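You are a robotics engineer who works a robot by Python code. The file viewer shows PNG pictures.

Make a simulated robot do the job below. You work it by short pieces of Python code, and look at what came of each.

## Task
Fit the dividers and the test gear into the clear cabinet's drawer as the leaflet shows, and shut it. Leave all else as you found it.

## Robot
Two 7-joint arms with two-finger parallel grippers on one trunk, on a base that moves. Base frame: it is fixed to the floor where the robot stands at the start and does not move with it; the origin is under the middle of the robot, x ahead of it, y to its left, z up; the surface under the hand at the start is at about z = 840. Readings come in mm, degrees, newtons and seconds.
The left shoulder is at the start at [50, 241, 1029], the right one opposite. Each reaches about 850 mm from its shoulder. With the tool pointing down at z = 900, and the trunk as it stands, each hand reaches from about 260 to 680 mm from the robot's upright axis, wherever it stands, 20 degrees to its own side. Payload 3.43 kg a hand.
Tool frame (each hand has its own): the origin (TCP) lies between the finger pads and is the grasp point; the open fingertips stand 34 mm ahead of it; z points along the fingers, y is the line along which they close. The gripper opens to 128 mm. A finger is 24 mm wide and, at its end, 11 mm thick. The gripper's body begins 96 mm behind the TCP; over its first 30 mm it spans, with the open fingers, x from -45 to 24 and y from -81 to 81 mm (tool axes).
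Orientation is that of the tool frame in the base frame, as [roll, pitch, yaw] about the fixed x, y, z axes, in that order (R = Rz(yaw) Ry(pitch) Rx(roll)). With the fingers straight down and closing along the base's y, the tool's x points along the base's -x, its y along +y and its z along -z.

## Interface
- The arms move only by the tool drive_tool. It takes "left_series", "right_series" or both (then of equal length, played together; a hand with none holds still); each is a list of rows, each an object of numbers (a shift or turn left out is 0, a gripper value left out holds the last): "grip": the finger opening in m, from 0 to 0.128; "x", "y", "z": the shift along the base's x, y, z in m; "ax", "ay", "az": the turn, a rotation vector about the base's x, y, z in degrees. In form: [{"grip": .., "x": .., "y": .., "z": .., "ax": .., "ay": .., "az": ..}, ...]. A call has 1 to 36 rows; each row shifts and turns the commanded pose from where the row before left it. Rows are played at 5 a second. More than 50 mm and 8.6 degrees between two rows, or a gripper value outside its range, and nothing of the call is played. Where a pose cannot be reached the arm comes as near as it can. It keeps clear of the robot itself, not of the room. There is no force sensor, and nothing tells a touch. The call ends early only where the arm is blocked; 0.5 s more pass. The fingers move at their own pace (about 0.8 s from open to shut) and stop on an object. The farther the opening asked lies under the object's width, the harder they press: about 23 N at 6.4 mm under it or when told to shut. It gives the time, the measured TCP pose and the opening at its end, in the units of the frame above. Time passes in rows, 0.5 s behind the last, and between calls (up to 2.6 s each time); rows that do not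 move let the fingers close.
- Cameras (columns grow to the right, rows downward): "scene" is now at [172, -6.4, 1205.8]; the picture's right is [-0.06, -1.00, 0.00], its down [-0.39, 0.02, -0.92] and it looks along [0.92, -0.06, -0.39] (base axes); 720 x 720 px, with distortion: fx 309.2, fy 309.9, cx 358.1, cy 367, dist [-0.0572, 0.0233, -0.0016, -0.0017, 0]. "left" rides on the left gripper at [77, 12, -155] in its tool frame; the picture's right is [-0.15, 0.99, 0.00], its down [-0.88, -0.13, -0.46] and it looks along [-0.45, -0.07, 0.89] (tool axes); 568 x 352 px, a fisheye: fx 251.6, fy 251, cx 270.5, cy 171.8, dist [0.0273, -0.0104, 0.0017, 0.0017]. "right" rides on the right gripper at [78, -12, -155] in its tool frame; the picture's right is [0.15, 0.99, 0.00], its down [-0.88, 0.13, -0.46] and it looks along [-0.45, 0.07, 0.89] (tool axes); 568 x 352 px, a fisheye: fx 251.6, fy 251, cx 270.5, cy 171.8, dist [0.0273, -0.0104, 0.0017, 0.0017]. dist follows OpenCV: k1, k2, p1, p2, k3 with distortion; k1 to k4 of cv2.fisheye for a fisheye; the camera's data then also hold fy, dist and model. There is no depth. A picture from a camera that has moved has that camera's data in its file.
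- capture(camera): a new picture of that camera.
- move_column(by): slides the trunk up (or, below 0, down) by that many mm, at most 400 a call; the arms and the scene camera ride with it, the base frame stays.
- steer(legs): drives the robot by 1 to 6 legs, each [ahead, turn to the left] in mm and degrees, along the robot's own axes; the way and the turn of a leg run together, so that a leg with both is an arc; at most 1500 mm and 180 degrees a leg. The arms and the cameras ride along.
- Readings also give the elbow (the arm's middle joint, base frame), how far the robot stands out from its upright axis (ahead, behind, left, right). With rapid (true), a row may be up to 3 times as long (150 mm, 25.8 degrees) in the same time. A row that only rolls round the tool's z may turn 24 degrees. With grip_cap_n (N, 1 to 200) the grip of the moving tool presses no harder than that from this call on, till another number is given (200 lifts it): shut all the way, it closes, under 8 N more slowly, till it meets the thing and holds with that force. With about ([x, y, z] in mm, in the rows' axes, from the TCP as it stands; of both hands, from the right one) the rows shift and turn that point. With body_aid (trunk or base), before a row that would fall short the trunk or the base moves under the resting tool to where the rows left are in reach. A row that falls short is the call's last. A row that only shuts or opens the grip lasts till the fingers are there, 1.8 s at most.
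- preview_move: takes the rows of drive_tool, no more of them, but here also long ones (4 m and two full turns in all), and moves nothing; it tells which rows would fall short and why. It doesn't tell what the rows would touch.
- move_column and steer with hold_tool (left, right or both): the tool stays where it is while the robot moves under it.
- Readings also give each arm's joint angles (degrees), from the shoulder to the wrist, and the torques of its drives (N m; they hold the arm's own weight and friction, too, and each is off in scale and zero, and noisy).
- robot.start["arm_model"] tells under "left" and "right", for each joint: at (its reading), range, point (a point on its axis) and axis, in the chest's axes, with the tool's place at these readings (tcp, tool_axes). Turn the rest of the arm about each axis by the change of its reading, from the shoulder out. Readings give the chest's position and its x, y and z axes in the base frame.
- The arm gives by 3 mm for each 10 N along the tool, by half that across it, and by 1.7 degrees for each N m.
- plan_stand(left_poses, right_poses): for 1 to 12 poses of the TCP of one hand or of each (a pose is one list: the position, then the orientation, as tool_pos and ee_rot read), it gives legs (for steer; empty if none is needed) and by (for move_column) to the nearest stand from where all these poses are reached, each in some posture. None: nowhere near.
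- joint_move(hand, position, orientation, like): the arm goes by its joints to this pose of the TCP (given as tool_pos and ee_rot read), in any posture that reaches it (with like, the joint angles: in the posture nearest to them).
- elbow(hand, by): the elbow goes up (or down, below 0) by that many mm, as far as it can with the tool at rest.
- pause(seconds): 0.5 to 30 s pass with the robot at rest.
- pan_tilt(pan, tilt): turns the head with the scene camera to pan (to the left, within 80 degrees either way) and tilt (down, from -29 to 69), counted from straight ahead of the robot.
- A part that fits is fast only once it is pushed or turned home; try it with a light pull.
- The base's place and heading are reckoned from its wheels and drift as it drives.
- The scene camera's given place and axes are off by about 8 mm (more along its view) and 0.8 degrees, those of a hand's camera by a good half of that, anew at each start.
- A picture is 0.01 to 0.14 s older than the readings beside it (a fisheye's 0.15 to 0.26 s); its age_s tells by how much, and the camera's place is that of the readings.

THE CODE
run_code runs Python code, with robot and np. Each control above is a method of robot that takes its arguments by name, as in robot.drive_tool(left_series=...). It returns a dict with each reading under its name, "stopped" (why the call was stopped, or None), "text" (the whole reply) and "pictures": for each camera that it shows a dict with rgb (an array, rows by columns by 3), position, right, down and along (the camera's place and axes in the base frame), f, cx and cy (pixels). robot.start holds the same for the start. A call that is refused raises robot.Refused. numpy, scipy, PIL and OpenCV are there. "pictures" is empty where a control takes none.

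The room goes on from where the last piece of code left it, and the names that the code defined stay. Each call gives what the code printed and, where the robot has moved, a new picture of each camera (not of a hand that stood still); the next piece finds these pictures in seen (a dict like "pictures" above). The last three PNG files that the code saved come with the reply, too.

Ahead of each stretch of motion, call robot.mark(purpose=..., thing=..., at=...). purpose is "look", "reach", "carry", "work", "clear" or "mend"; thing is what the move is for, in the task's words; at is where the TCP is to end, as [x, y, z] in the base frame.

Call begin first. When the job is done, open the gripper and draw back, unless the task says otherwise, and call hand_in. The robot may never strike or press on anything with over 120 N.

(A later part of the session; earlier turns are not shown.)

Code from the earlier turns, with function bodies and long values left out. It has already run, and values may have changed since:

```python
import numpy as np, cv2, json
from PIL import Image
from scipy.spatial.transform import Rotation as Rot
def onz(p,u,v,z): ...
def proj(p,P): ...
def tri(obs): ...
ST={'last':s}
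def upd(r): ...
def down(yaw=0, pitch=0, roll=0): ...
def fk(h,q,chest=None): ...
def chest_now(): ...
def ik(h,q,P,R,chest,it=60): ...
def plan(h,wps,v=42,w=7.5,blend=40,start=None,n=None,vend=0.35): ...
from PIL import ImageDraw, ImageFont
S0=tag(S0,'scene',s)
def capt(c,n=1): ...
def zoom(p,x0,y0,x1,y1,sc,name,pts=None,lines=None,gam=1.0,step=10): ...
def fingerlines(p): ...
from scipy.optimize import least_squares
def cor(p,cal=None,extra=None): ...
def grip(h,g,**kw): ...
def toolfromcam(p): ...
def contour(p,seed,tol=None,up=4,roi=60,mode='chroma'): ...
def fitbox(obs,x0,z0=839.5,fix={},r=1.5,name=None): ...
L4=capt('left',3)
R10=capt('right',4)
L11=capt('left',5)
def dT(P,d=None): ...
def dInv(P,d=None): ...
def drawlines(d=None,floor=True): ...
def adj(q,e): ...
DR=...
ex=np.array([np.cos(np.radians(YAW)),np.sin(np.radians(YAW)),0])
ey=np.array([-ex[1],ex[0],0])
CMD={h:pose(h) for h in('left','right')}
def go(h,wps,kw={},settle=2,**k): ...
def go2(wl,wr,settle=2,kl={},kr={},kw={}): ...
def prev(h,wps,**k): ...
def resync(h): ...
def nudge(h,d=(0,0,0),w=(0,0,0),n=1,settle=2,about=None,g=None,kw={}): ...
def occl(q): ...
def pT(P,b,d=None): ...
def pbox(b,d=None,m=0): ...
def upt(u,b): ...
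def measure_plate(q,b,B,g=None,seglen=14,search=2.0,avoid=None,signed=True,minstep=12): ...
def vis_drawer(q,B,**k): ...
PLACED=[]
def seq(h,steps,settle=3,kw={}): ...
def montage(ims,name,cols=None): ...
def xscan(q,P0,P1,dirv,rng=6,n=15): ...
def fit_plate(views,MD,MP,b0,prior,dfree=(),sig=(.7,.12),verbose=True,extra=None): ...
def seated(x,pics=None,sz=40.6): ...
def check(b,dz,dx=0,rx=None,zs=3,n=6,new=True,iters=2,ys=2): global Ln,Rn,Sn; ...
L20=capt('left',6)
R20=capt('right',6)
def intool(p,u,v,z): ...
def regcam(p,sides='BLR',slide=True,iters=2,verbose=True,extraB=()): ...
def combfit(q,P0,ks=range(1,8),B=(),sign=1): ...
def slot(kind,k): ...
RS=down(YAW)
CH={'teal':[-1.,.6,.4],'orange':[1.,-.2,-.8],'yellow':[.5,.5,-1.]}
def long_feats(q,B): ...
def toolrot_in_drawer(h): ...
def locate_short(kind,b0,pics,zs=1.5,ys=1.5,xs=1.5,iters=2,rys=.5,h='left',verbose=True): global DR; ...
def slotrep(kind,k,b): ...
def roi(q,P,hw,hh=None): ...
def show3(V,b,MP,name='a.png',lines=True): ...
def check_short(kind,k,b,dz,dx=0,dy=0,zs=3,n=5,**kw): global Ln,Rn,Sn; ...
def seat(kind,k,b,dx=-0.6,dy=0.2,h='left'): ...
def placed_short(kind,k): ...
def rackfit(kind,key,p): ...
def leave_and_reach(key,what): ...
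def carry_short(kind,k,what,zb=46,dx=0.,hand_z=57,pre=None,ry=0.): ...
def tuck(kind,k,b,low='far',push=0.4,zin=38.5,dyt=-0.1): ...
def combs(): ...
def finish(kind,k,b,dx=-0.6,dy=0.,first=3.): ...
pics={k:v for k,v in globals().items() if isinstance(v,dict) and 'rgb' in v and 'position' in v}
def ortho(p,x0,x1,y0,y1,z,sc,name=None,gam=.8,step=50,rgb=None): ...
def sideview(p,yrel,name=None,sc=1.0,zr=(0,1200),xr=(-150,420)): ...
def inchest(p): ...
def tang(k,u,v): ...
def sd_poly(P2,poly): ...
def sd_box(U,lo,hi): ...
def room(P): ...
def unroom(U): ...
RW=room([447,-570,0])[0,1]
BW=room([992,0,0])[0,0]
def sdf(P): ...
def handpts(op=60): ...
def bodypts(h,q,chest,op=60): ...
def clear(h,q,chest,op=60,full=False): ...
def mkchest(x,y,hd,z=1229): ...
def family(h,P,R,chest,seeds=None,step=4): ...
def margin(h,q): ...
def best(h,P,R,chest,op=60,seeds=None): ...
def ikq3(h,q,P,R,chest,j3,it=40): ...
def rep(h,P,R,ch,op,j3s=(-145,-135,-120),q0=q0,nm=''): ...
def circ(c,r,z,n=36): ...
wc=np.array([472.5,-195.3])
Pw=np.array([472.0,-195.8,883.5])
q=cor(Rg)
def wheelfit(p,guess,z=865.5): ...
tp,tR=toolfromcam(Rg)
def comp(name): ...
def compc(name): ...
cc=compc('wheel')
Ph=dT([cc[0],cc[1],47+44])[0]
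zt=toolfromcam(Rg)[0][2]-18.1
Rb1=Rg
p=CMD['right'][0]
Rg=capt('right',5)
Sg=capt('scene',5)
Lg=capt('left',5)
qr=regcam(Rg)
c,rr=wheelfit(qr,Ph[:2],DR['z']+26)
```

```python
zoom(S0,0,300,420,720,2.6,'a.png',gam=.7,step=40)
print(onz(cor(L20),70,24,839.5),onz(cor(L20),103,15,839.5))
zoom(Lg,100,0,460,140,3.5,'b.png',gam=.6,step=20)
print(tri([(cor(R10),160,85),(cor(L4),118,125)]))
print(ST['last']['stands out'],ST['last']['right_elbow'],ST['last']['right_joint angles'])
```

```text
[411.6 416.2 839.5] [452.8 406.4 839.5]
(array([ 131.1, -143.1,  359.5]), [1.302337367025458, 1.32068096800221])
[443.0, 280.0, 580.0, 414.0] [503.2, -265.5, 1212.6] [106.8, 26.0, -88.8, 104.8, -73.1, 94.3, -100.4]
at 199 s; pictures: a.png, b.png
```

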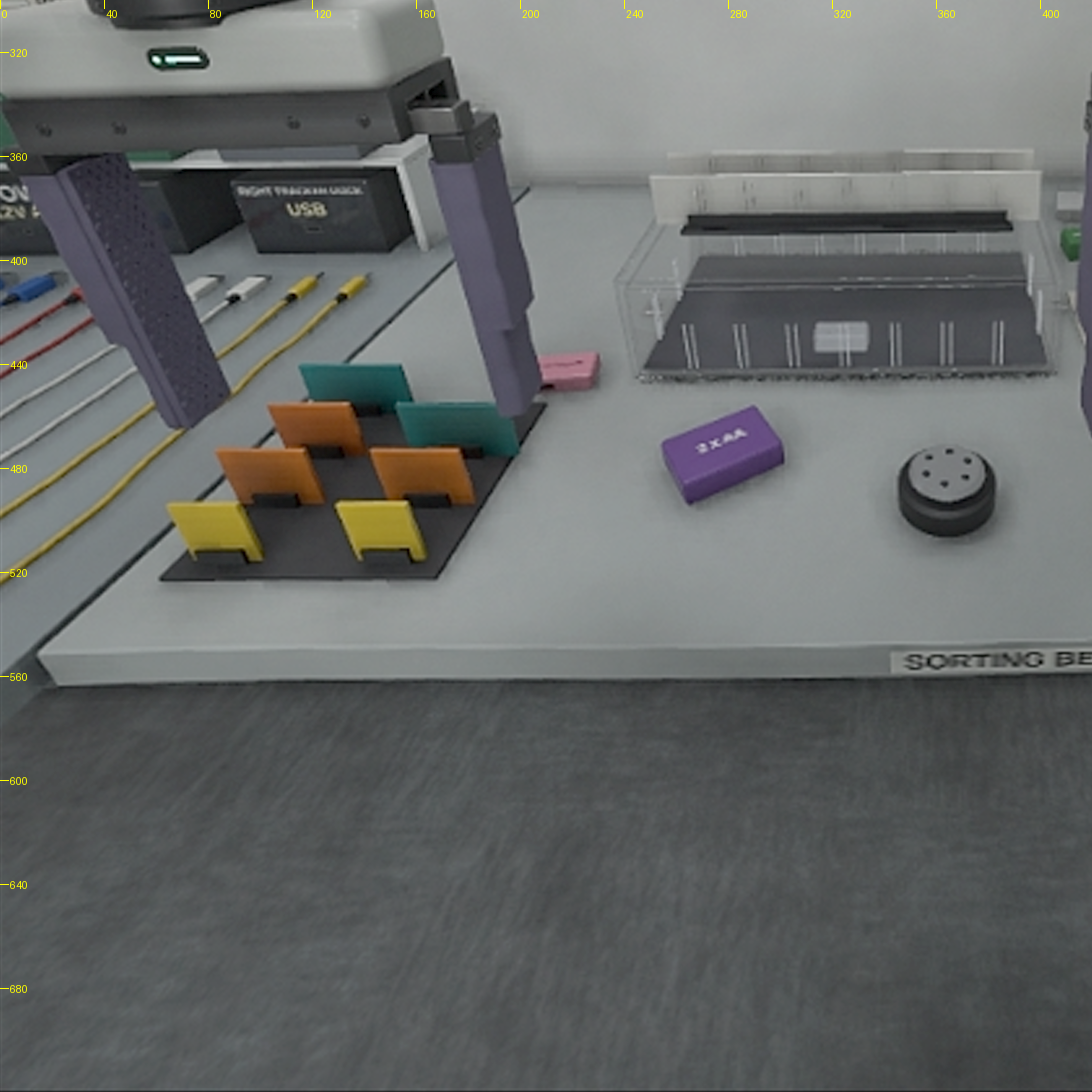

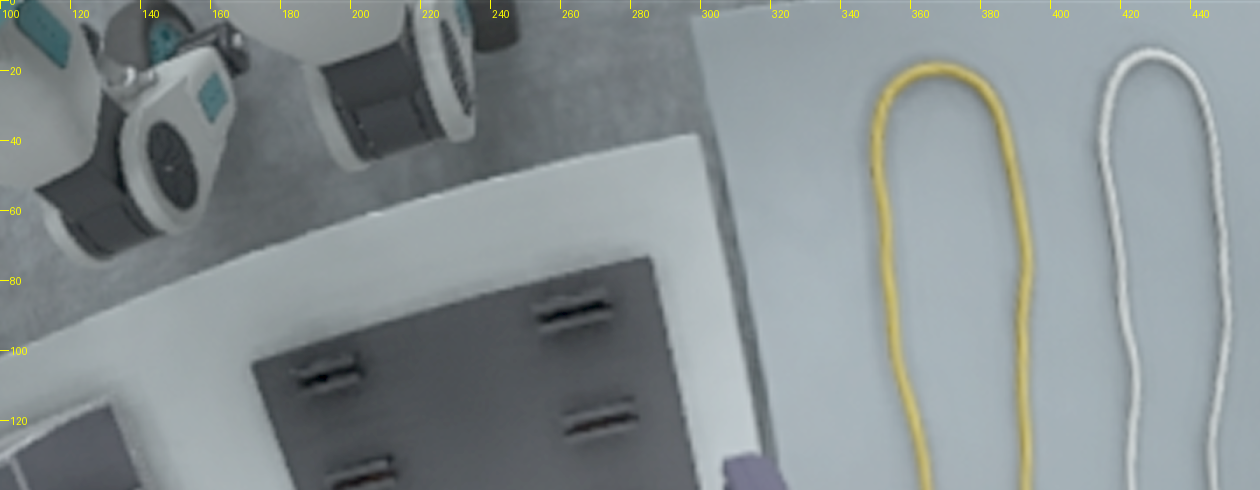

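```python
def simlegs(st,legs):
    x,y,h=st
    for a,t in legs:
        for i in range(50):
            hm=np.radians(h+t/100);x+=a/50*np.cos(hm);y+=a/50*np.sin(hm);h+=t/50
        print(np.round([x,y,h],1))
    return x,y,h
st=ST['last']['robot x, y, heading'];print(st)
def f(v):
    x,y,h=st
    for a,t in [(-25,40),(v[0],0),(-25,-40),(v[1],10.5)]:
        for i in range(50):
            hm=np.radians(h+t/100);x+=a/50*np.cos(hm);y+=a/50*np.sin(hm);h+=t/50
    return [x-275,y-0]
v=least_squares(f,[-150,240]).x;legs=[[-25,40],[float(v[0]),0],[-25,-40],[float(v[1]),10.5]];simlegs(st,legs);print(legs)
Sold=Sg;Rold=Rg;Lold=Lg;DRold=dict(DR)
robot.mark(purpose='reach',thing='brown box behind the leaflet',at=[845,-410,880])
r=upd(robot.move_column(by=100));print(r['chest position'],r['trunk travel left (down, up)'],r['stopped'])
r=upd(robot.steer(legs=legs));print(r['text'])
resync('left');resync('right')
```

```text
[199.1, 113.1, -3.5]
[175.6 106.1  36.5]
[30.5 -1.2 36.5]
[ 7.  -8.2 -3.5]
[275.  -0.   7.]
[[-25, 40], [-180.51308443923799, 0], [-25, -40], [268.4808205831961, 10.5]]
[202.9, 112.2, 1227.3] [-401.0, 0.0] None
clock: 207.9
left_tool_pos: [559.4, 288.5, 1099.5]
left_ee_rot: [-179.9, -0.1, -177.8]
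left_opening: 61.8
left_joint angles: [129.9, 65.7, -109.7, 131.9, 113.1, -92.3, 59.3]
left_joint torques: [7.15, -5.91, 5.73, -3.25, -0.02, -0.07, 0.03]
left_elbow: [382.2, 531.7, 1315.3]
right_tool_pos: [680.2, -23.1, 1103.6]
right_ee_rot: [-179.9, -0.1, -173.4]
right_opening: 76.0
right_joint angles: [107.3, 25.9, -89.4, 104.7, -72.8, 93.9, -100.5]
right_joint torques: [11.72, 0.23, 6.59, -0.86, -0.16, 0.0, 0.06]
right_elbow: [642.4, -320.7, 1315.6]
trunk travel left (down, up): [-399.0, 2.0]
robot x, y, heading: [279.9, -2.7, 6.7]
stands out: [443.0, 280.0, 580.0, 412.0]
chest position: [277.8, -2.6, 1228.1]
chest axes: [[0.9931, 0.1172, -0.0003], [-0.1172, 0.9931, 0.0001], [0.0003, -0.0001, 1.0]]
head pan, tilt: [-11.9, 49.9]
at 208 s; pictures: scene, right, left
```

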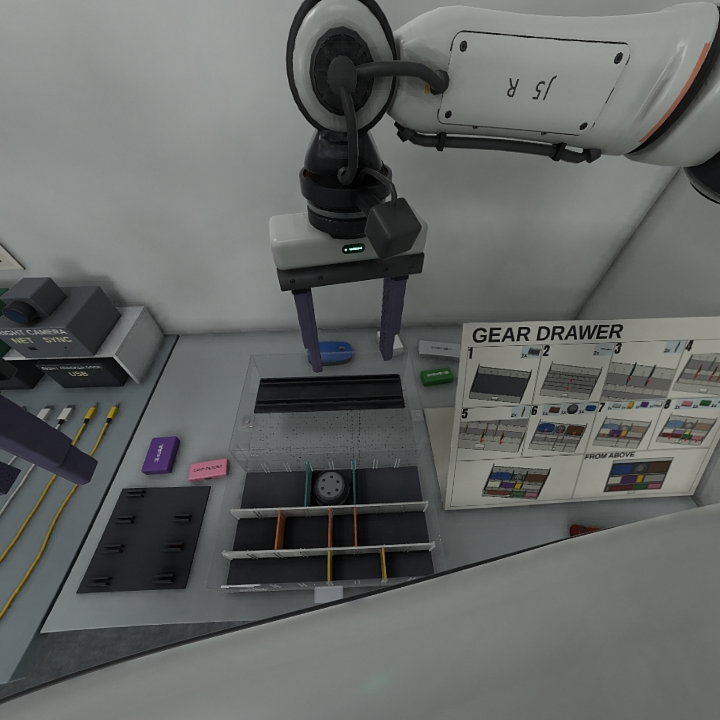

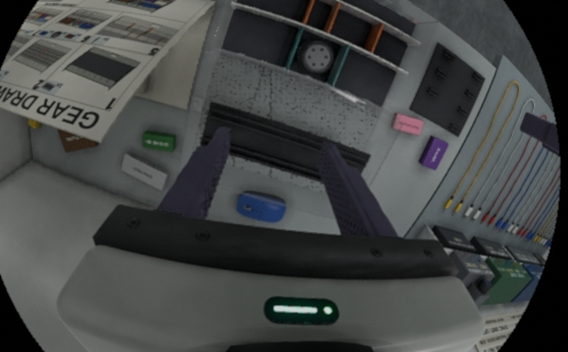

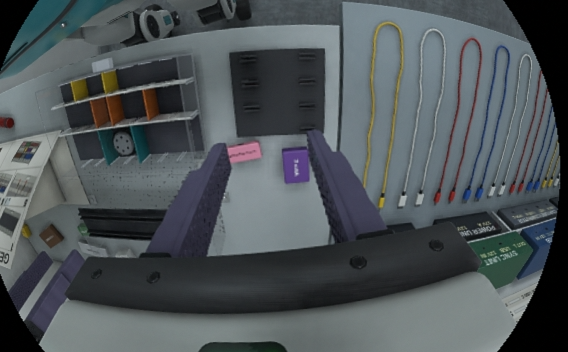

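```python
S30=capt('scene',6);R30=capt('right',6);L30=capt('left',6)
def toplines():
    L=[]
    for b in PLACED:
        if b['sy']>100: L.append(pT([[0,-b['sy']/2,b['sz']],[0,b['sy']/2,b['sz']]],b))
        else: L.append(pT([[-b['sx']/2,0,b['sz']],[b['sx']/2,0,b['sz']]],b))
    return L
print(PLACED)
def showdr(qs,name='a.png',extra=[],pad=12,w=620):
    ims=[]
    for q in qs:
        uv=proj(q,dT([[a,b,z] for a in(-83,83) for b in(-145,145) for z in(0,45)]));lo=np.maximum(uv.min(0)-pad,0);hi=uv.max(0)+pad;sc=w/max(hi-lo)
        ims.append(zoom(q,lo[0],lo[1],lo[0]+w/sc,lo[1]+w/sc*.8,sc,None,gam=.7,lines=toplines()+extra))
    montage(ims,name,min(3,len(ims)))
showdr([cor(p) for p in(S30,R30,L30)],extra=drawlines())
```

```text
[{'x': np.float64(11.442870362717434), 'y': 0, 'z': 0, 'rx': 0, 'ry': 0, 'rz': 0, 'sx': 3, 'sy': 290, 'sz': 40.5}, {'x': np.float64(-43.39383634052939), 'y': 0, 'z': 0, 'rx': 0, 'ry': 0, 'rz': 0, 'sx': 3, 'sy': 290, 'sz': 40.5}, {'x': np.float64(47.971435181358714), 'y': np.float64(36.19600038485061), 'z': 0, 'rx': 0, 'ry': 0, 'rz': 0, 'sx': 68.5, 'sy': 3, 'sz': 40.6}, {'x': np.float64(47.971435181358714), 'y': np.float64(-36.34600038485062), 'z': 0, 'rx': 0, 'ry': 0, 'rz': 0, 'sx': 68.5, 'sy': 3, 'sz': 40.6}, {'x': np.float64(-15.975482988905977), 'y': np.float64(-36.171000384850615), 'z': 0, 'rx': 0, 'ry': 0, 'rz': 0, 'sx': 51.4, 'sy': 3, 'sz': 40.6}, {'x': np.float64(-15.975482988905977), 'y': np.float64(-0.024999999999999994), 'z': 0, 'rx': 0, 'ry': 0, 'rz': 0, 'sx': 51.4, 'sy': 3, 'sz': 40.6}, {'x': np.float64(-15.975482988905977), 'y': np.float64(72.71700076970123), 'z': 0, 'rx': 0, 'ry': 0, 'rz': 0, 'sx': 51.4, 'sy': 3, 'sz': 40.6}, {'x': np.float64(-63.946918170264695), 'y': np.float64(-72.36700076970124), 'z': 0, 'rx': 0, 'ry': 0, 'rz':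 0, 'sx': 37.2, 'sy': 3, 'sz': 40.6}, {'x': np.float64(-63.946918170264695), 'y': np.float64(0.175), 'z': 0, 'rx': 0, 'ry': 0, 'rz': 0, 'sx': 37.2, 'sy': 3, 'sz': 40.6}]
at 208 s; pictures: a.png
```

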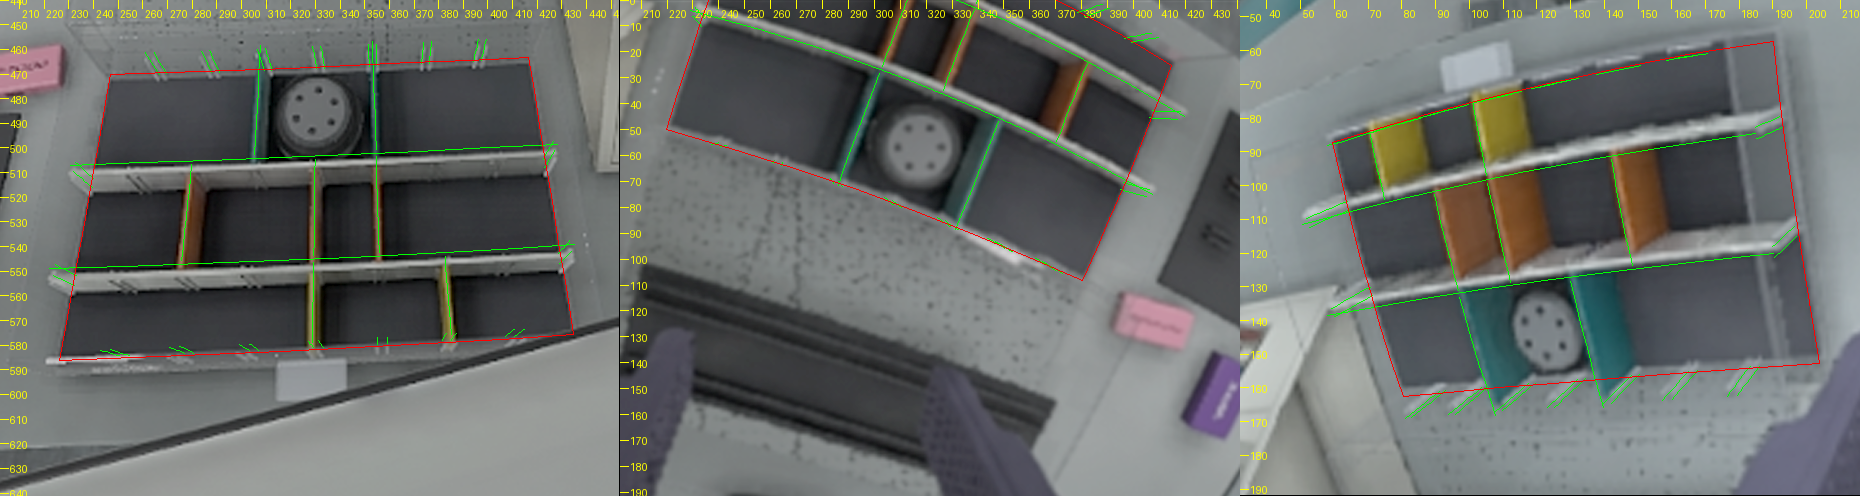

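```python
KIND=['long','long','teal','teal','orange','orange','orange','yellow','yellow']
ITEMS=[dict(x=48.1,y=0.7,z=0,rx=0,ry=0,rz=0,sx=54,sy=54,sz=26)]
def allfeats(q,extraB=(),search=2.,sides='BLR'):
    B=occl(q)+[pbox(a,m=1.5) for a in ITEMS]+list(extraB)
    M=vis_drawer(q,B+[pbox(a,m=1) for a in PLACED],sides=sides,skip=('La','Lb','Ra','Rb'))+long_feats(q,B)
    for i,pl in enumerate(PLACED):
        if i<2: continue
        for m in measure_plate(q,pl,B+[pbox(a,m=1.) for j,a in enumerate(PLACED) if j!=i],g=q['rgb'].astype(float)@CH[KIND[i]],avoid=lambda P,ax:ax!=0,seglen=16,search=search,minstep=8):
            M.append(dict(name='short',uv=m['uv'],n=m['n'],sig=.4,f=(lambda dd,pl=pl,u=m['u']:pT(upt(u,pl),pl,dd)[0])))
    return M
def fitdrawer(pcs,sd=(4,4,1,.4),sig=(.8,.15),iters=3,extraB=(),store=True,verbose=True):
    global DR
    V0=[cor(p) for p in pcs];V=list(V0);D0=dict(DR);x=np.zeros(4+6*len(V))
    for it in range(iters):
        MS=[allfeats(q,extraB) for q in V]
        PL=[dInv(np.array([m['f'](DR) for m in M]).reshape(-1,3)) if M else np.zeros((0,3)) for M in MS]
        A=[(np.array([m['uv'] for m in M]).reshape(-1,2),np.array([m['n'] for m in M]).reshape(-1,2),np.array([m['sig'] for m in M])) for M in MS]
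        def un(x):
            d=dict(D0);s=x[0]*ex+x[1]*ey;d['x']+=s[0];d['y']+=s[1];d['z']+=x[2];d['yaw']+=x[3];return d,[adj(q,e) for q,e in zip(V0,x[4:].reshape(-1,6))]
        def parts(x):
            d,Vv=un(x);return [((proj(q,dT(P,d))-a[0])*a[1]).sum(1)/a[2] if len(P) else np.zeros(0) for q,P,a in zip(Vv,PL,A)]
        def f(x): return np.concatenate([np.sign(r)*np.sqrt(2.25*np.log1p(r*r/2.25)) for r in parts(x)]+[x[:4]/sd,(x[4:].reshape(-1,6)/np.repeat(sig,3)).ravel()])
        x=least_squares(f,x).x;DR,V=un(x)
    if verbose:
        print('drawer',np.round([DR[k] for k in('x','y','z','yaw')],2).tolist(),'shift',np.round(x[:4],2).tolist())
        for p,r,e in zip(pcs,parts(x),x[4:].reshape(-1,6)): print('  ',p['cam'],len(r),'%.2f'%(np.median(np.abs(r)) if len(r) else 0),np.round(e,2).tolist())
    if not store: DR=D0
    return V
DR['x']-=2.8
V30=fitdrawer([S30,R30,L30]);showdr(V30,extra=drawlines())
ims=[ortho(q,740,1020,-620,100,850,1.9) for q in V30];montage(ims,'b.png',1)
```

```text
drawer [544.69, 25.43, 849.67, -3.23] shift [-1.47, 2.07, 0.21, -0.11]
   scene 107 0.47 [0.42, -0.3, -0.18, 0.15, 0.05, 0.06]
   right 68 0.41 [-0.21, -0.05, 0.23, 0.1, 0.06, -0.08]
   left 94 0.34 [-0.16, 0.26, -0.18, 0.04, -0.12, -0.01]
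at 208 s; pictures: a.png, b.png
```

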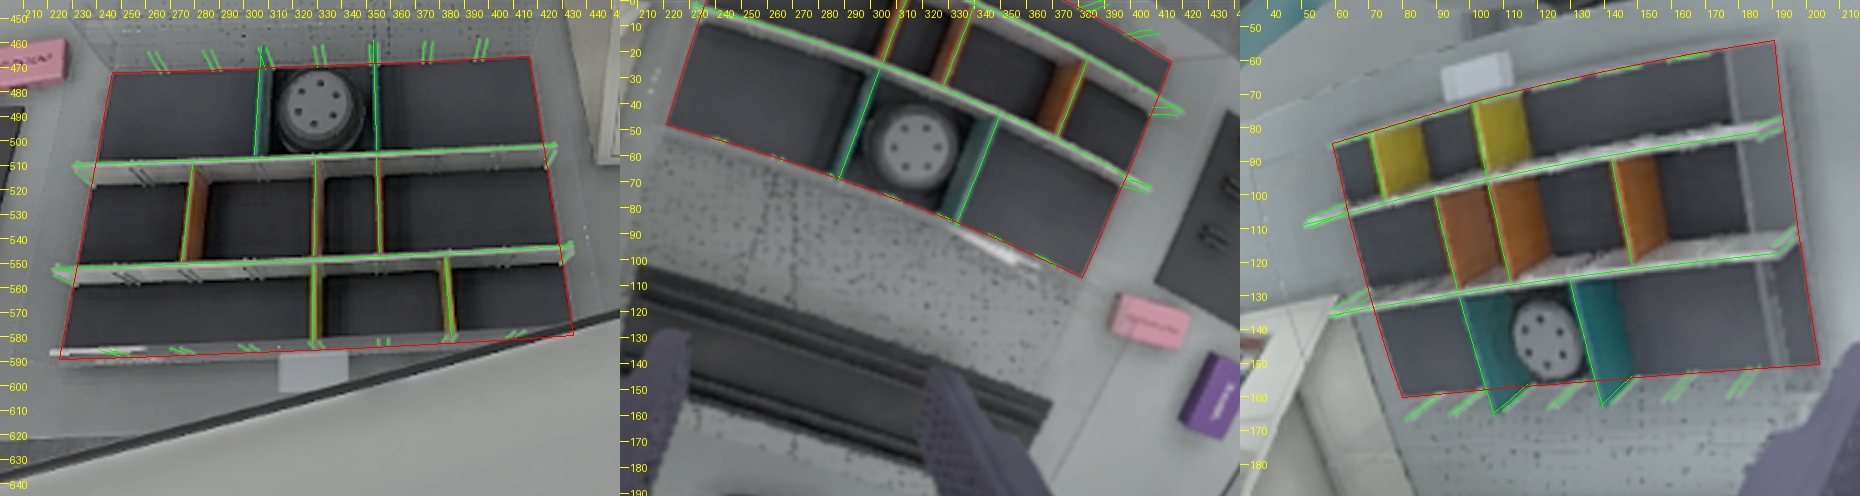

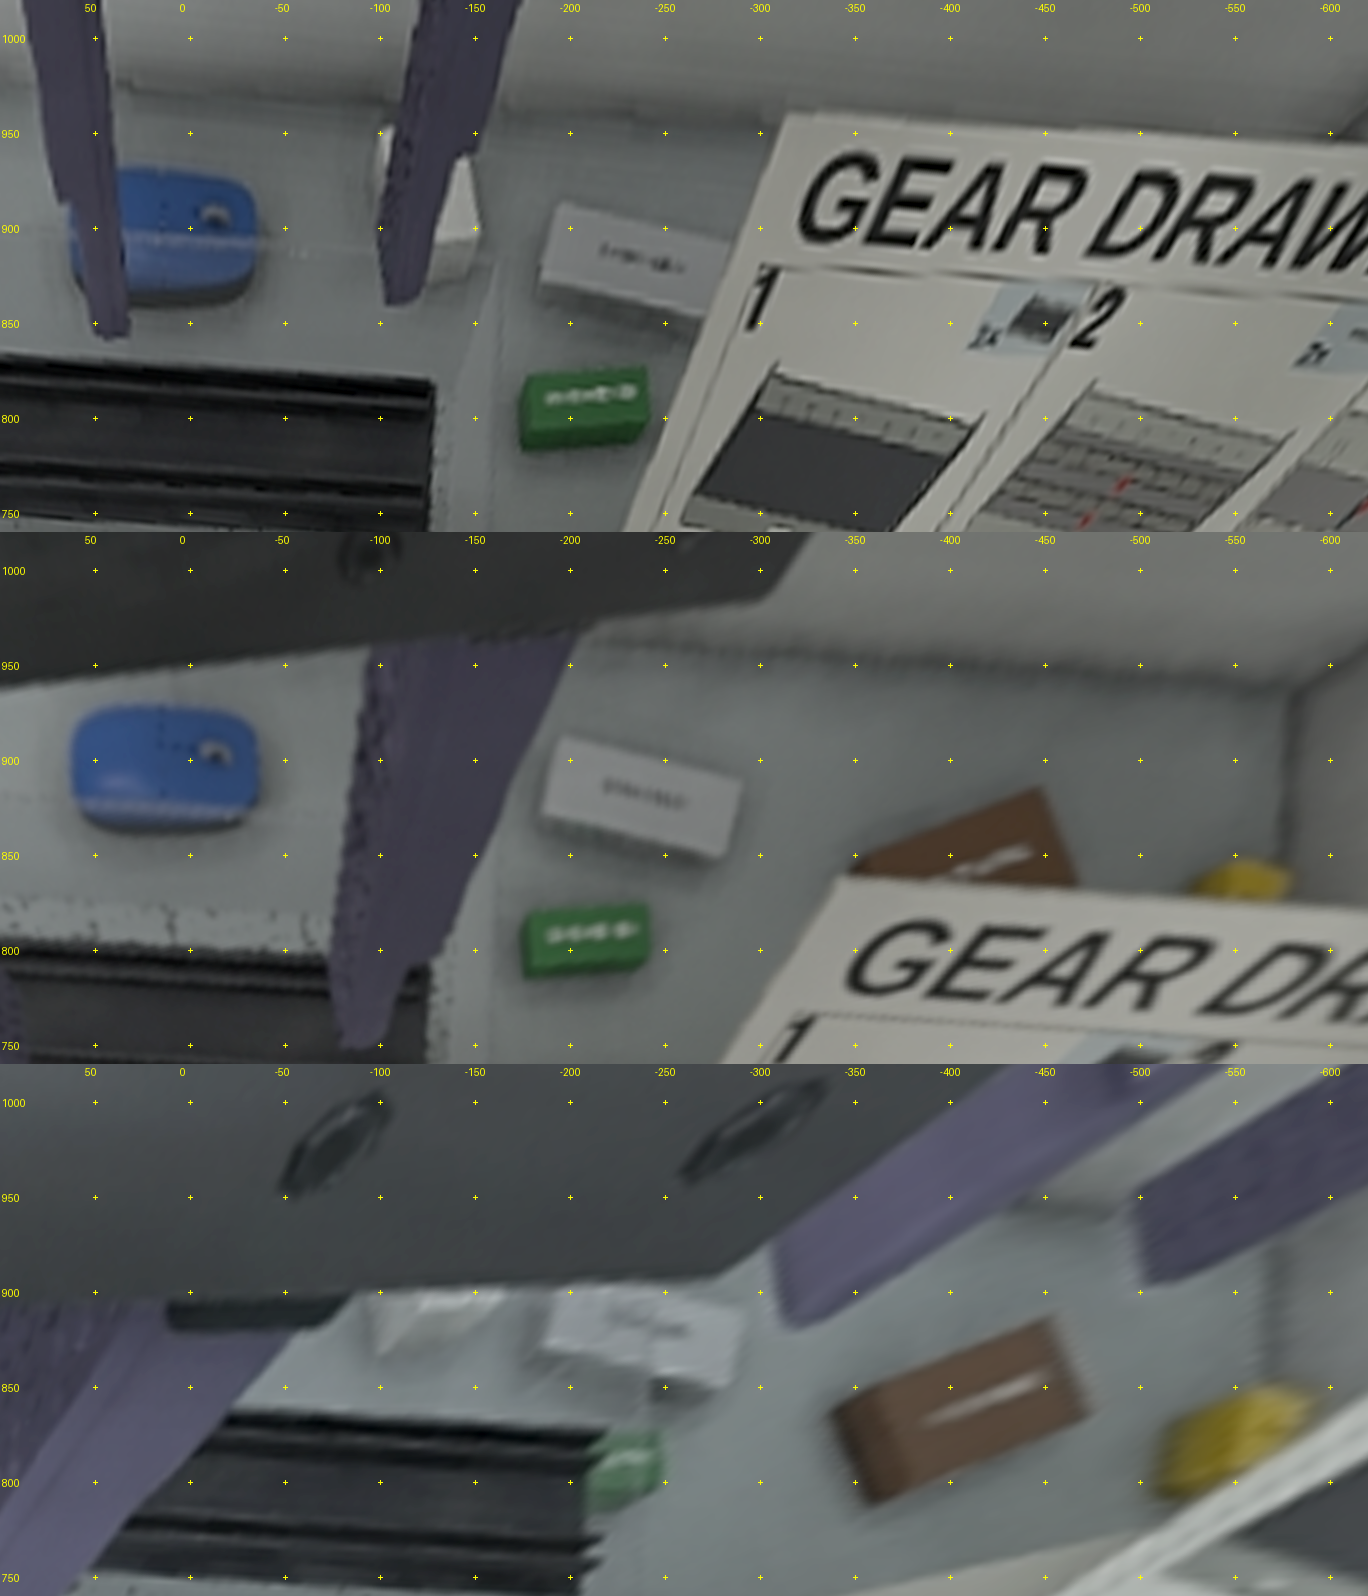

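```python
sh=np.array([DR['x']-DRold['x'],DR['y']-DRold['y'],0]);print(sh)
YAW=float(DR['yaw']);ex=np.array([np.cos(np.radians(YAW)),np.sin(np.radians(YAW)),0]);ey=np.array([-ex[1],ex[0],0]);RS=down(YAW);RL=down(YAW-90)
W0=dict(o=np.array([552.6,-158.3,0])+sh,ex=ex.copy(),ey=ey.copy())
def simclear(h,wps,q=None,op=75,start=None,show=3,chest=None,**k):
    chest=chest or chest_now();q=np.array(ST['last'][h+'_joint angles'],float) if q is None else np.array(q,float)
    p,R=start or CMD[h];rows,_=plan(h,wps,start=(p,R),**k);worst={};p=np.array(p,float);emax=0
    for i,r in enumerate(rows):
        p=p+1000*np.array([r['x'],r['y'],r['z']]);R=Rot.from_rotvec([r['ax'],r['ay'],r['az']],degrees=True)*R
        q,ep,er=ik(h,q,p,R,chest);emax=max(emax,ep)
        for kk,v in clear(h,q,chest,op,True).items():
            if kk not in worst or v[0]<worst[kk][0]: worst[kk]=(v[0],str(v[1]),i)
        if show and (i%show==0 or i==len(rows)-1): print('  ',i,np.round(p).astype(int),np.round(q).astype(int),'el',np.round(fk(h,q,chest)[2][3]).astype(int),'err %.1f'%ep)
    print(len(rows),'rows, err %.1f'%emax,{k[0][0]+':'+k[1]:(int(v[0]),v[1],v[2]) for k,v in worst.items() if v[0]<70})
    return q
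print('brown');vb=fitbox([(V30[2],contour(L30,(52,234),roi=25))],[840,-400,20,95,55,22],name='a.png')
print('yellow');vy=fitbox([(V30[2],contour(L30,(26,230),roi=25))],[820,-545,-10,26,42,25],fix=dict(L=26),name='b.png')
RB=down(22-90);Pb=np.array([840,-405,880.])
wps=[([800,-130,1070],down(-35)),([838,-300,1010],down(-62)),(Pb+[0,0,60],RB),(Pb,RB)]
qn=np.array(ST['last']['right_joint angles']);simclear('right',wps)
for j3 in(-120,-135,-143):
    q,ep,er=ikq3('right',qn,*CMD['right'],chest_now(),j3);print(j3,np.round(q),np.round(fk('right',q,chest_now())[2][3]));simclear('right',wps,q=q,show=6)
```

```text
[-4.2  2.1  0. ]
brown
{'x': 838.9, 'y': -408.4, 'yaw': 21.6, 'L': 92.2, 'W': 54.8, 'H': 15.3, 'z0': 839.5} med res 0.07
yellow
{'x': 822.7, 'y': -546.7, 'yaw': -46.0, 'L': 26.0, 'W': 39.3, 'H': 18.1, 'z0': 839.5} med res 0.25
   0 [ 691  -33 1101] [107  27 -90 104 -73  94 -99] el [ 641 -327 1312] err 0.0
   3 [ 755  -89 1083] [106  34 -94  97 -77  93 -91] el [ 631 -362 1299] err 0.0
   6 [ 807 -164 1058] [104  41 -98  89 -80  91 -85] el [ 617 -396 1283] err 0.0
   9 [ 833 -277 1018] [ 101   53 -101   84  -83   88  -84] el [ 583 -445 1261] err 0.0
   12 [ 840 -384  953] [  94   60 -104   75  -85   81  -92] el [ 556 -473 1236] err 0.0
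   15 [ 840 -405  880] [  86   59 -105   69  -85   71  -95] el [ 561 -468 1210] err 0.0
16 rows, err 0.0 {'a:rwall': (29, 'elbow', 13), 'a:bwall': (69, 'wrist', 15), 'h:bwall': (32, 'body', 15), 'a:leaflet': (11, 'fore', 15), 'h:leaflet': (30, 'finger', 3)}
-120 [ 133.   19. -120.  105.  -52.   71. -112.] [ 588. -295. 1426.]
   0 [ 691  -33 1101] [ 133   20 -122  104  -52   71 -111] el [ 588 -301 1424] err 0.0
   6 [ 807 -164 1058] [ 129   30 -138   89  -54   69  -95] el [ 594 -352 1390] err 0.0
   12 [ 840 -384  953] [ 118   50 -147   75  -61   64  -97] el [ 572 -443 1312] err 0.0
   15 [ 840 -405  880] [ 107   50 -146   69  -60   56 -100] el [ 586 -439 1274] err 0.0
16 rows, err 0.0 {'a:rwall': (59, 'elbow', 13), 'a:bwall': (69, 'wrist', 15), 'h:bwall': (32, 'body', 15), 'a:leaflet': (40, 'fore', 15), 'h:leaflet': (30, 'finger', 3)}
-135 [ 145.   10. -135.  105.  -35.   61. -124.] [ 545. -256. 1473.]
   0 [ 691  -33 1101] [ 145   11 -137  104  -35   60 -123] el [ 547 -259 1472] err 0.0
   6 [ 807 -164 1058] [ 133   25 -146   89  -46   64 -100] el [ 587 -331 1412] err 0.0
   12 [ 840 -384  953] [ 118   50 -146   75  -62   64  -97] el [ 572 -443 1312] err 0.0
   15 [ 840 -405  880] [ 107   50 -146   69  -60   56 -100] el [ 586 -439 1273] err 0.0
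16 rows, err 0.0 {'a:rwall': (59, 'elbow', 13), 'a:bwall': (69, 'wrist', 15), 'h:bwall': (32, 'body', 15), 'a:leaflet': (40, 'fore', 15), 'h:leaflet': (30, 'finger', 3)}
-143 [ 151.    3. -143.  105.  -24.   56. -134.] [ 518. -224. 1493.]
   0 [ 691  -33 1101] [ 151    4 -145  104  -23   56 -132] el [ 521 -226 1491] err 0.0
   6 [ 807 -164 1058] [ 134   25 -147   89  -45   64 -100] el [ 587 -330 1413] err 0.0
   12 [ 840 -384  953] [ 118   50 -146   75  -62   64  -97] el [ 571 -444 1311] err 0.0
   15 [ 840 -405  880] [ 107   50 -146   69  -60   57 -100] el [ 586 -440 1273] err 0.0
16 rows, err 0.0 {'a:rwall': (59, 'elbow', 13), 'a:bwall': (69, 'wrist', 15), 'h:bwall': (32, 'body', 15), 'a:leaflet': (40, 'fore', 15), 'h:leaflet': (30, 'finger', 3)}
at 208 s; pictures: a.png, b.png
```

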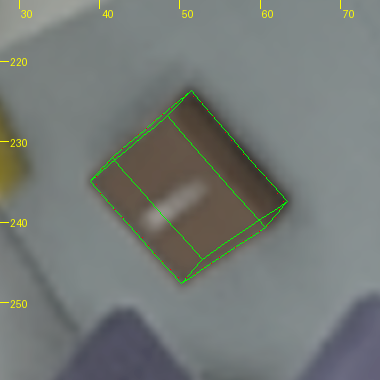

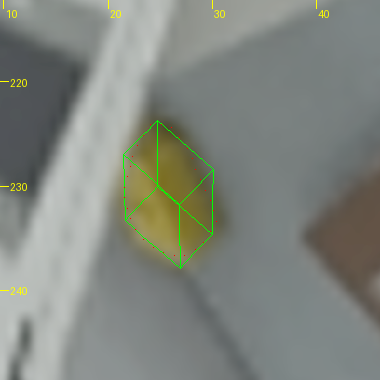

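```python
Pb=np.array([839.5,-408,880.])
robot.mark(purpose='reach',thing='brown box',at=Pb.tolist())
r=upd(robot.elbow(hand='right',by=95));print(r['right_joint angles'],r['right_elbow'],r['right_tool_pos'],r['stopped'],r['chest position'])
wps=[([812,-105,1075],down(-30)),([838,-300,1010],down(-62)),(Pb+[0,0,62],RB)]
simclear('right',wps,show=4);prev('right',wps)
```

```text
[130.2, 21.1, -116.2, 104.7, -55.0, 74.0, -110.3] [597.7, -302.4, 1410.0] [680.7, -23.1, 1103.7] None [278.3, -2.7, 1227.6]
   0 [ 693  -31 1101] [ 130   22 -118  103  -55   74 -109] el [ 598 -306 1409] err 0.0
   4 [ 795  -97 1078] [ 125   25 -127   88  -56   74 -101] el [ 610 -323 1384] err 0.0
   8 [ 829 -230 1033] [ 125   38 -137   86  -60   71  -92] el [ 591 -391 1359] err 0.0
   12 [ 839 -371  965] [ 119   50 -144   77  -63   66  -95] el [ 570 -444 1315] err 0.0
   14 [ 840 -408  942] [ 116   52 -145   73  -63   64  -99] el [ 568 -452 1299] err 0.0
15 rows, err 0.0 {'a:rwall': (52, 'elbow', 14), 'h:bwall': (32, 'body', 14), 'h:leaflet': (49, 'finger', 3)}
15 every row is in reach
at 209 s; pictures: scene
```

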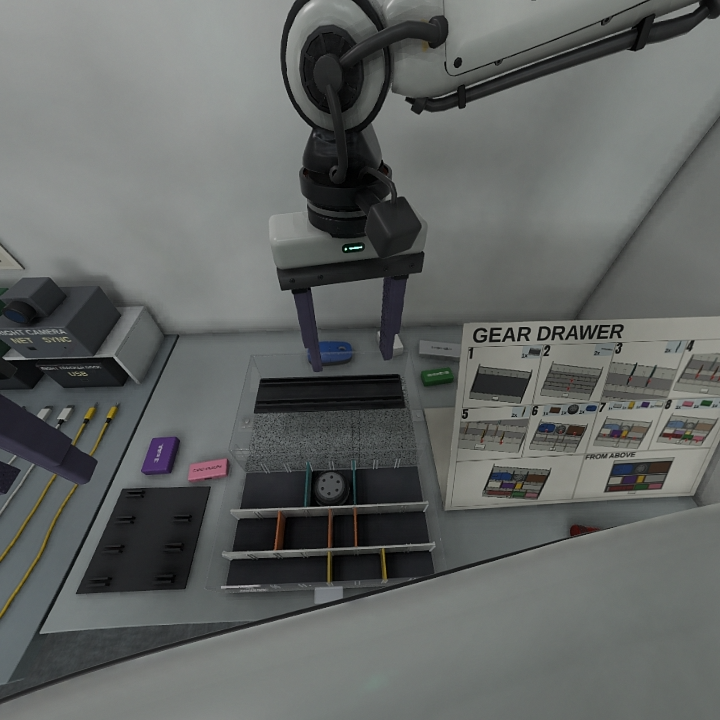

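```python
r=go('right',wps,v=36,blend=50,settle=3);print(r['right_joint angles'],r['chest position'],r['stopped'])
R31=capt('right',6);S31=capt('scene',3)
print({k[0][0]+':'+k[1]:(int(v[0]),str(v[1])) for k,v in clear('right',np.array(r['right_joint angles']),chest_now(),76,True).items() if v[0]<80})
zoom(R31,100,0,460,240,3.5,'a.png',gam=.7,step=20)
```

```text
right cmd [ 839.5 -408.   942. ] read-cmd [2.9 1.9 1. ] [-0.0, 0.0, 0.3] open 76.0 elbow [559.0, -466.9, 1264.4] t 213.1
[104.3, 58.4, -122.9, 72.0, -76.0, 73.0, -96.2] [277.4, -2.1, 1228.0] None
{'a:rwall': (35, 'elbow'), 'a:bwall': (69, 'wrist'), 'h:bwall': (31, 'body'), 'a:leaflet': (64, 'fore'), 'h:leaflet': (57, 'body')}
at 213 s; pictures: scene, right, a.png
```

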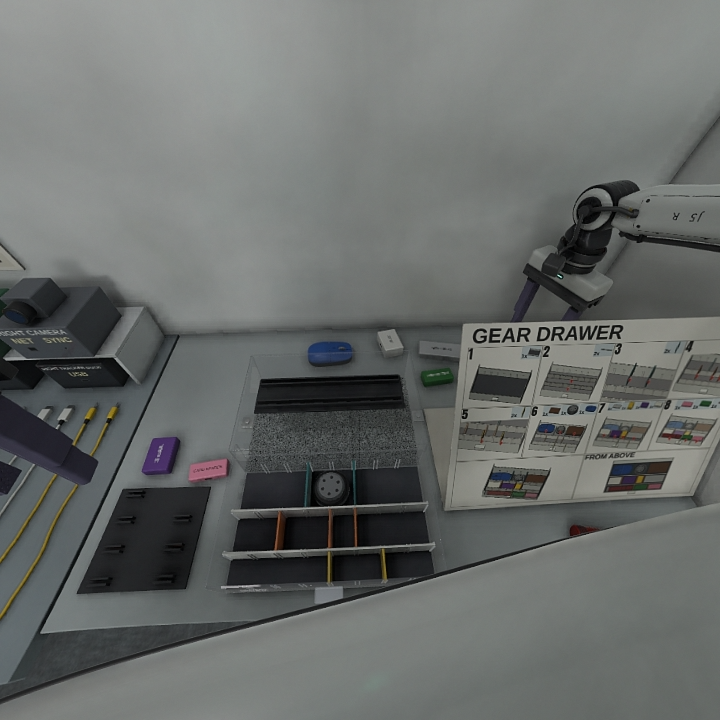

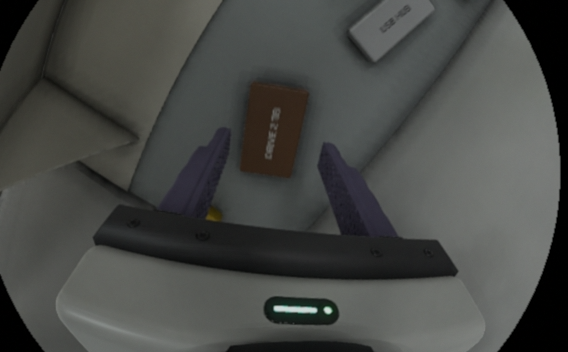

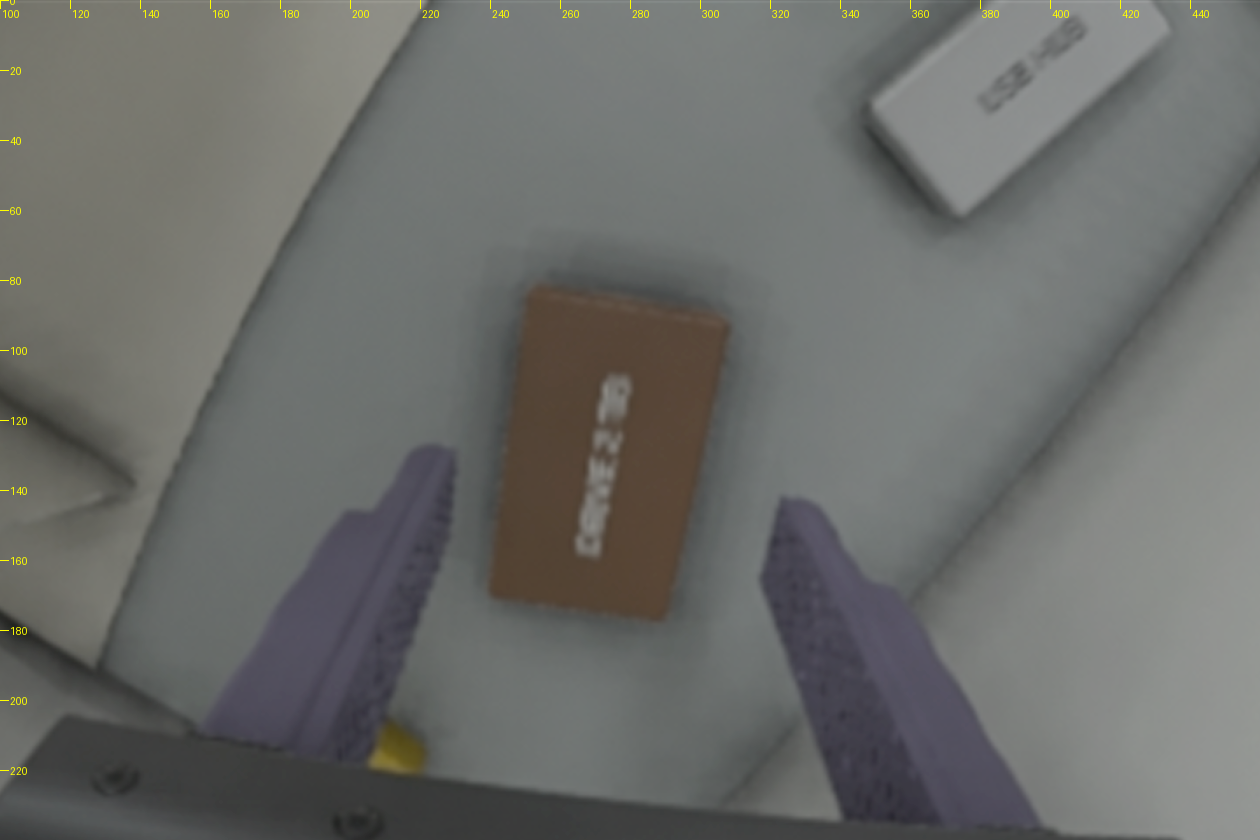

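```python
q31=cor(R31)
cb=contour(R31,(258,130),roi=70)
vb=fitbox([(q31,cb),(V30[2],contour(L30,(52,234),roi=25))],[839,-408,21.6,92,55,15],name='a.png')
vb1=fitbox([(q31,cb)],[839,-408,21.6,92,55,15],fix=dict(H=16))
RB=down(vb['yaw']-90)
simclear('right',[([vb['x'],vb['y'],878],RB)],show=1)
print(onz(q31,352,220,839.5),onz(q31,450,60,839.5),onz(q31,130,190,839.5),onz(q31,156,208,839.5),room([onz(q31,362,170,839.5),onz(q31,450,58,839.5),onz(q31,156,208,839.5)]),BW,RW)
```

```text
{'x': 841.1, 'y': -414.5, 'yaw': 21.8, 'L': 101.5, 'W': 59.6, 'H': 10.2, 'z0': 839.5} med res 0.11
{'x': 840.2, 'y': -413.2, 'yaw': 21.8, 'L': 98.5, 'W': 58.3, 'H': 16.0, 'z0': 839.5} med res 0.09
   0 [ 840 -410  925] [ 102   58 -123   71  -76   71  -96] el [ 560 -468 1255] err 0.0
   1 [ 841 -413  890] [  97   57 -124   68  -75   67  -98] el [ 567 -462 1241] err 0.0
   2 [ 841 -414  878] [  96   56 -124   67  -75   65  -98] el [ 570 -460 1236] err 0.0
3 rows, err 0.0 {'a:rwall': (36, 'elbow', 0), 'a:bwall': (68, 'wrist', 2), 'h:bwall': (30, 'body', 2), 'a:leaflet': (22, 'fore', 2), 'h:leaflet': (50, 'body', 2)}
[1002.7 -466.4  839.5] [ 971.9 -221.9  839.5] [ 715.2 -583.2  839.5] [ 759.2 -590.3  839.5] [[ 426.8 -219.5  839.5]
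 [ 424.8  -39.9  839.5]
 [ 234.9 -421.5  839.5]] 430.1202461576722 -416.84302501788466
at 213 s; pictures: a.png
```

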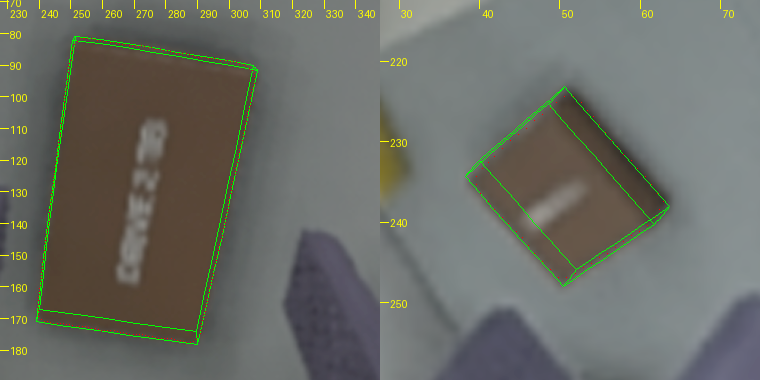

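```python
def enh(im,lo=2,hi=98):
    a=np.array(im).astype(float);g=a.mean(2);l,h=np.percentile(g,[lo,hi]);return Image.fromarray(np.clip((a-l)/(h-l)*255,0,255).astype(np.uint8))
def marks(im,q,x0,y0,sc,D,pts):
    d=ImageDraw.Draw(im)
    for P,t in pts:
        u,v=proj(q,dT(P,D))[0];X,Y=(u-x0)*sc,(v-y0)*sc;d.ellipse([X-2,Y-2,X+2,Y+2],outline=(0,255,0));d.text((X+4,Y-5),t,fill=(255,255,0))
    return im
pts=[([83,y,z],str(z)) for y in(-145,-90,90,145) for z in(35,50,66)]+[([88,y,76],'cab') for y in(-120,120)]
q=cor(Rb1);a=marks(enh(zoom(q,90,120,440,235,4.5,None),25,97),q,90,120,4.5,DRold,pts)
q=V30[0];b_=marks(enh(zoom(q,215,415,455,490,6.5,None),25,97),q,215,415,6.5,DR,pts)
montage([a,b_],'a.png',1)
q=cor(R20);print(q['position'])
q=cor(L11);D11=dict(DRold,x=548.8+0.5);a=marks(enh(zoom(q,40,20,200,180,7,None),15,97),q,40,20,7,D11,[([x,y,z],str(z)) for x in(-83,83) for y in(-145,145) for z in(0,35,50,66)]);a.save('b.png')
```

```text
[ 419.4 -262.  1161.2]
at 213 s; pictures: a.png, b.png
```

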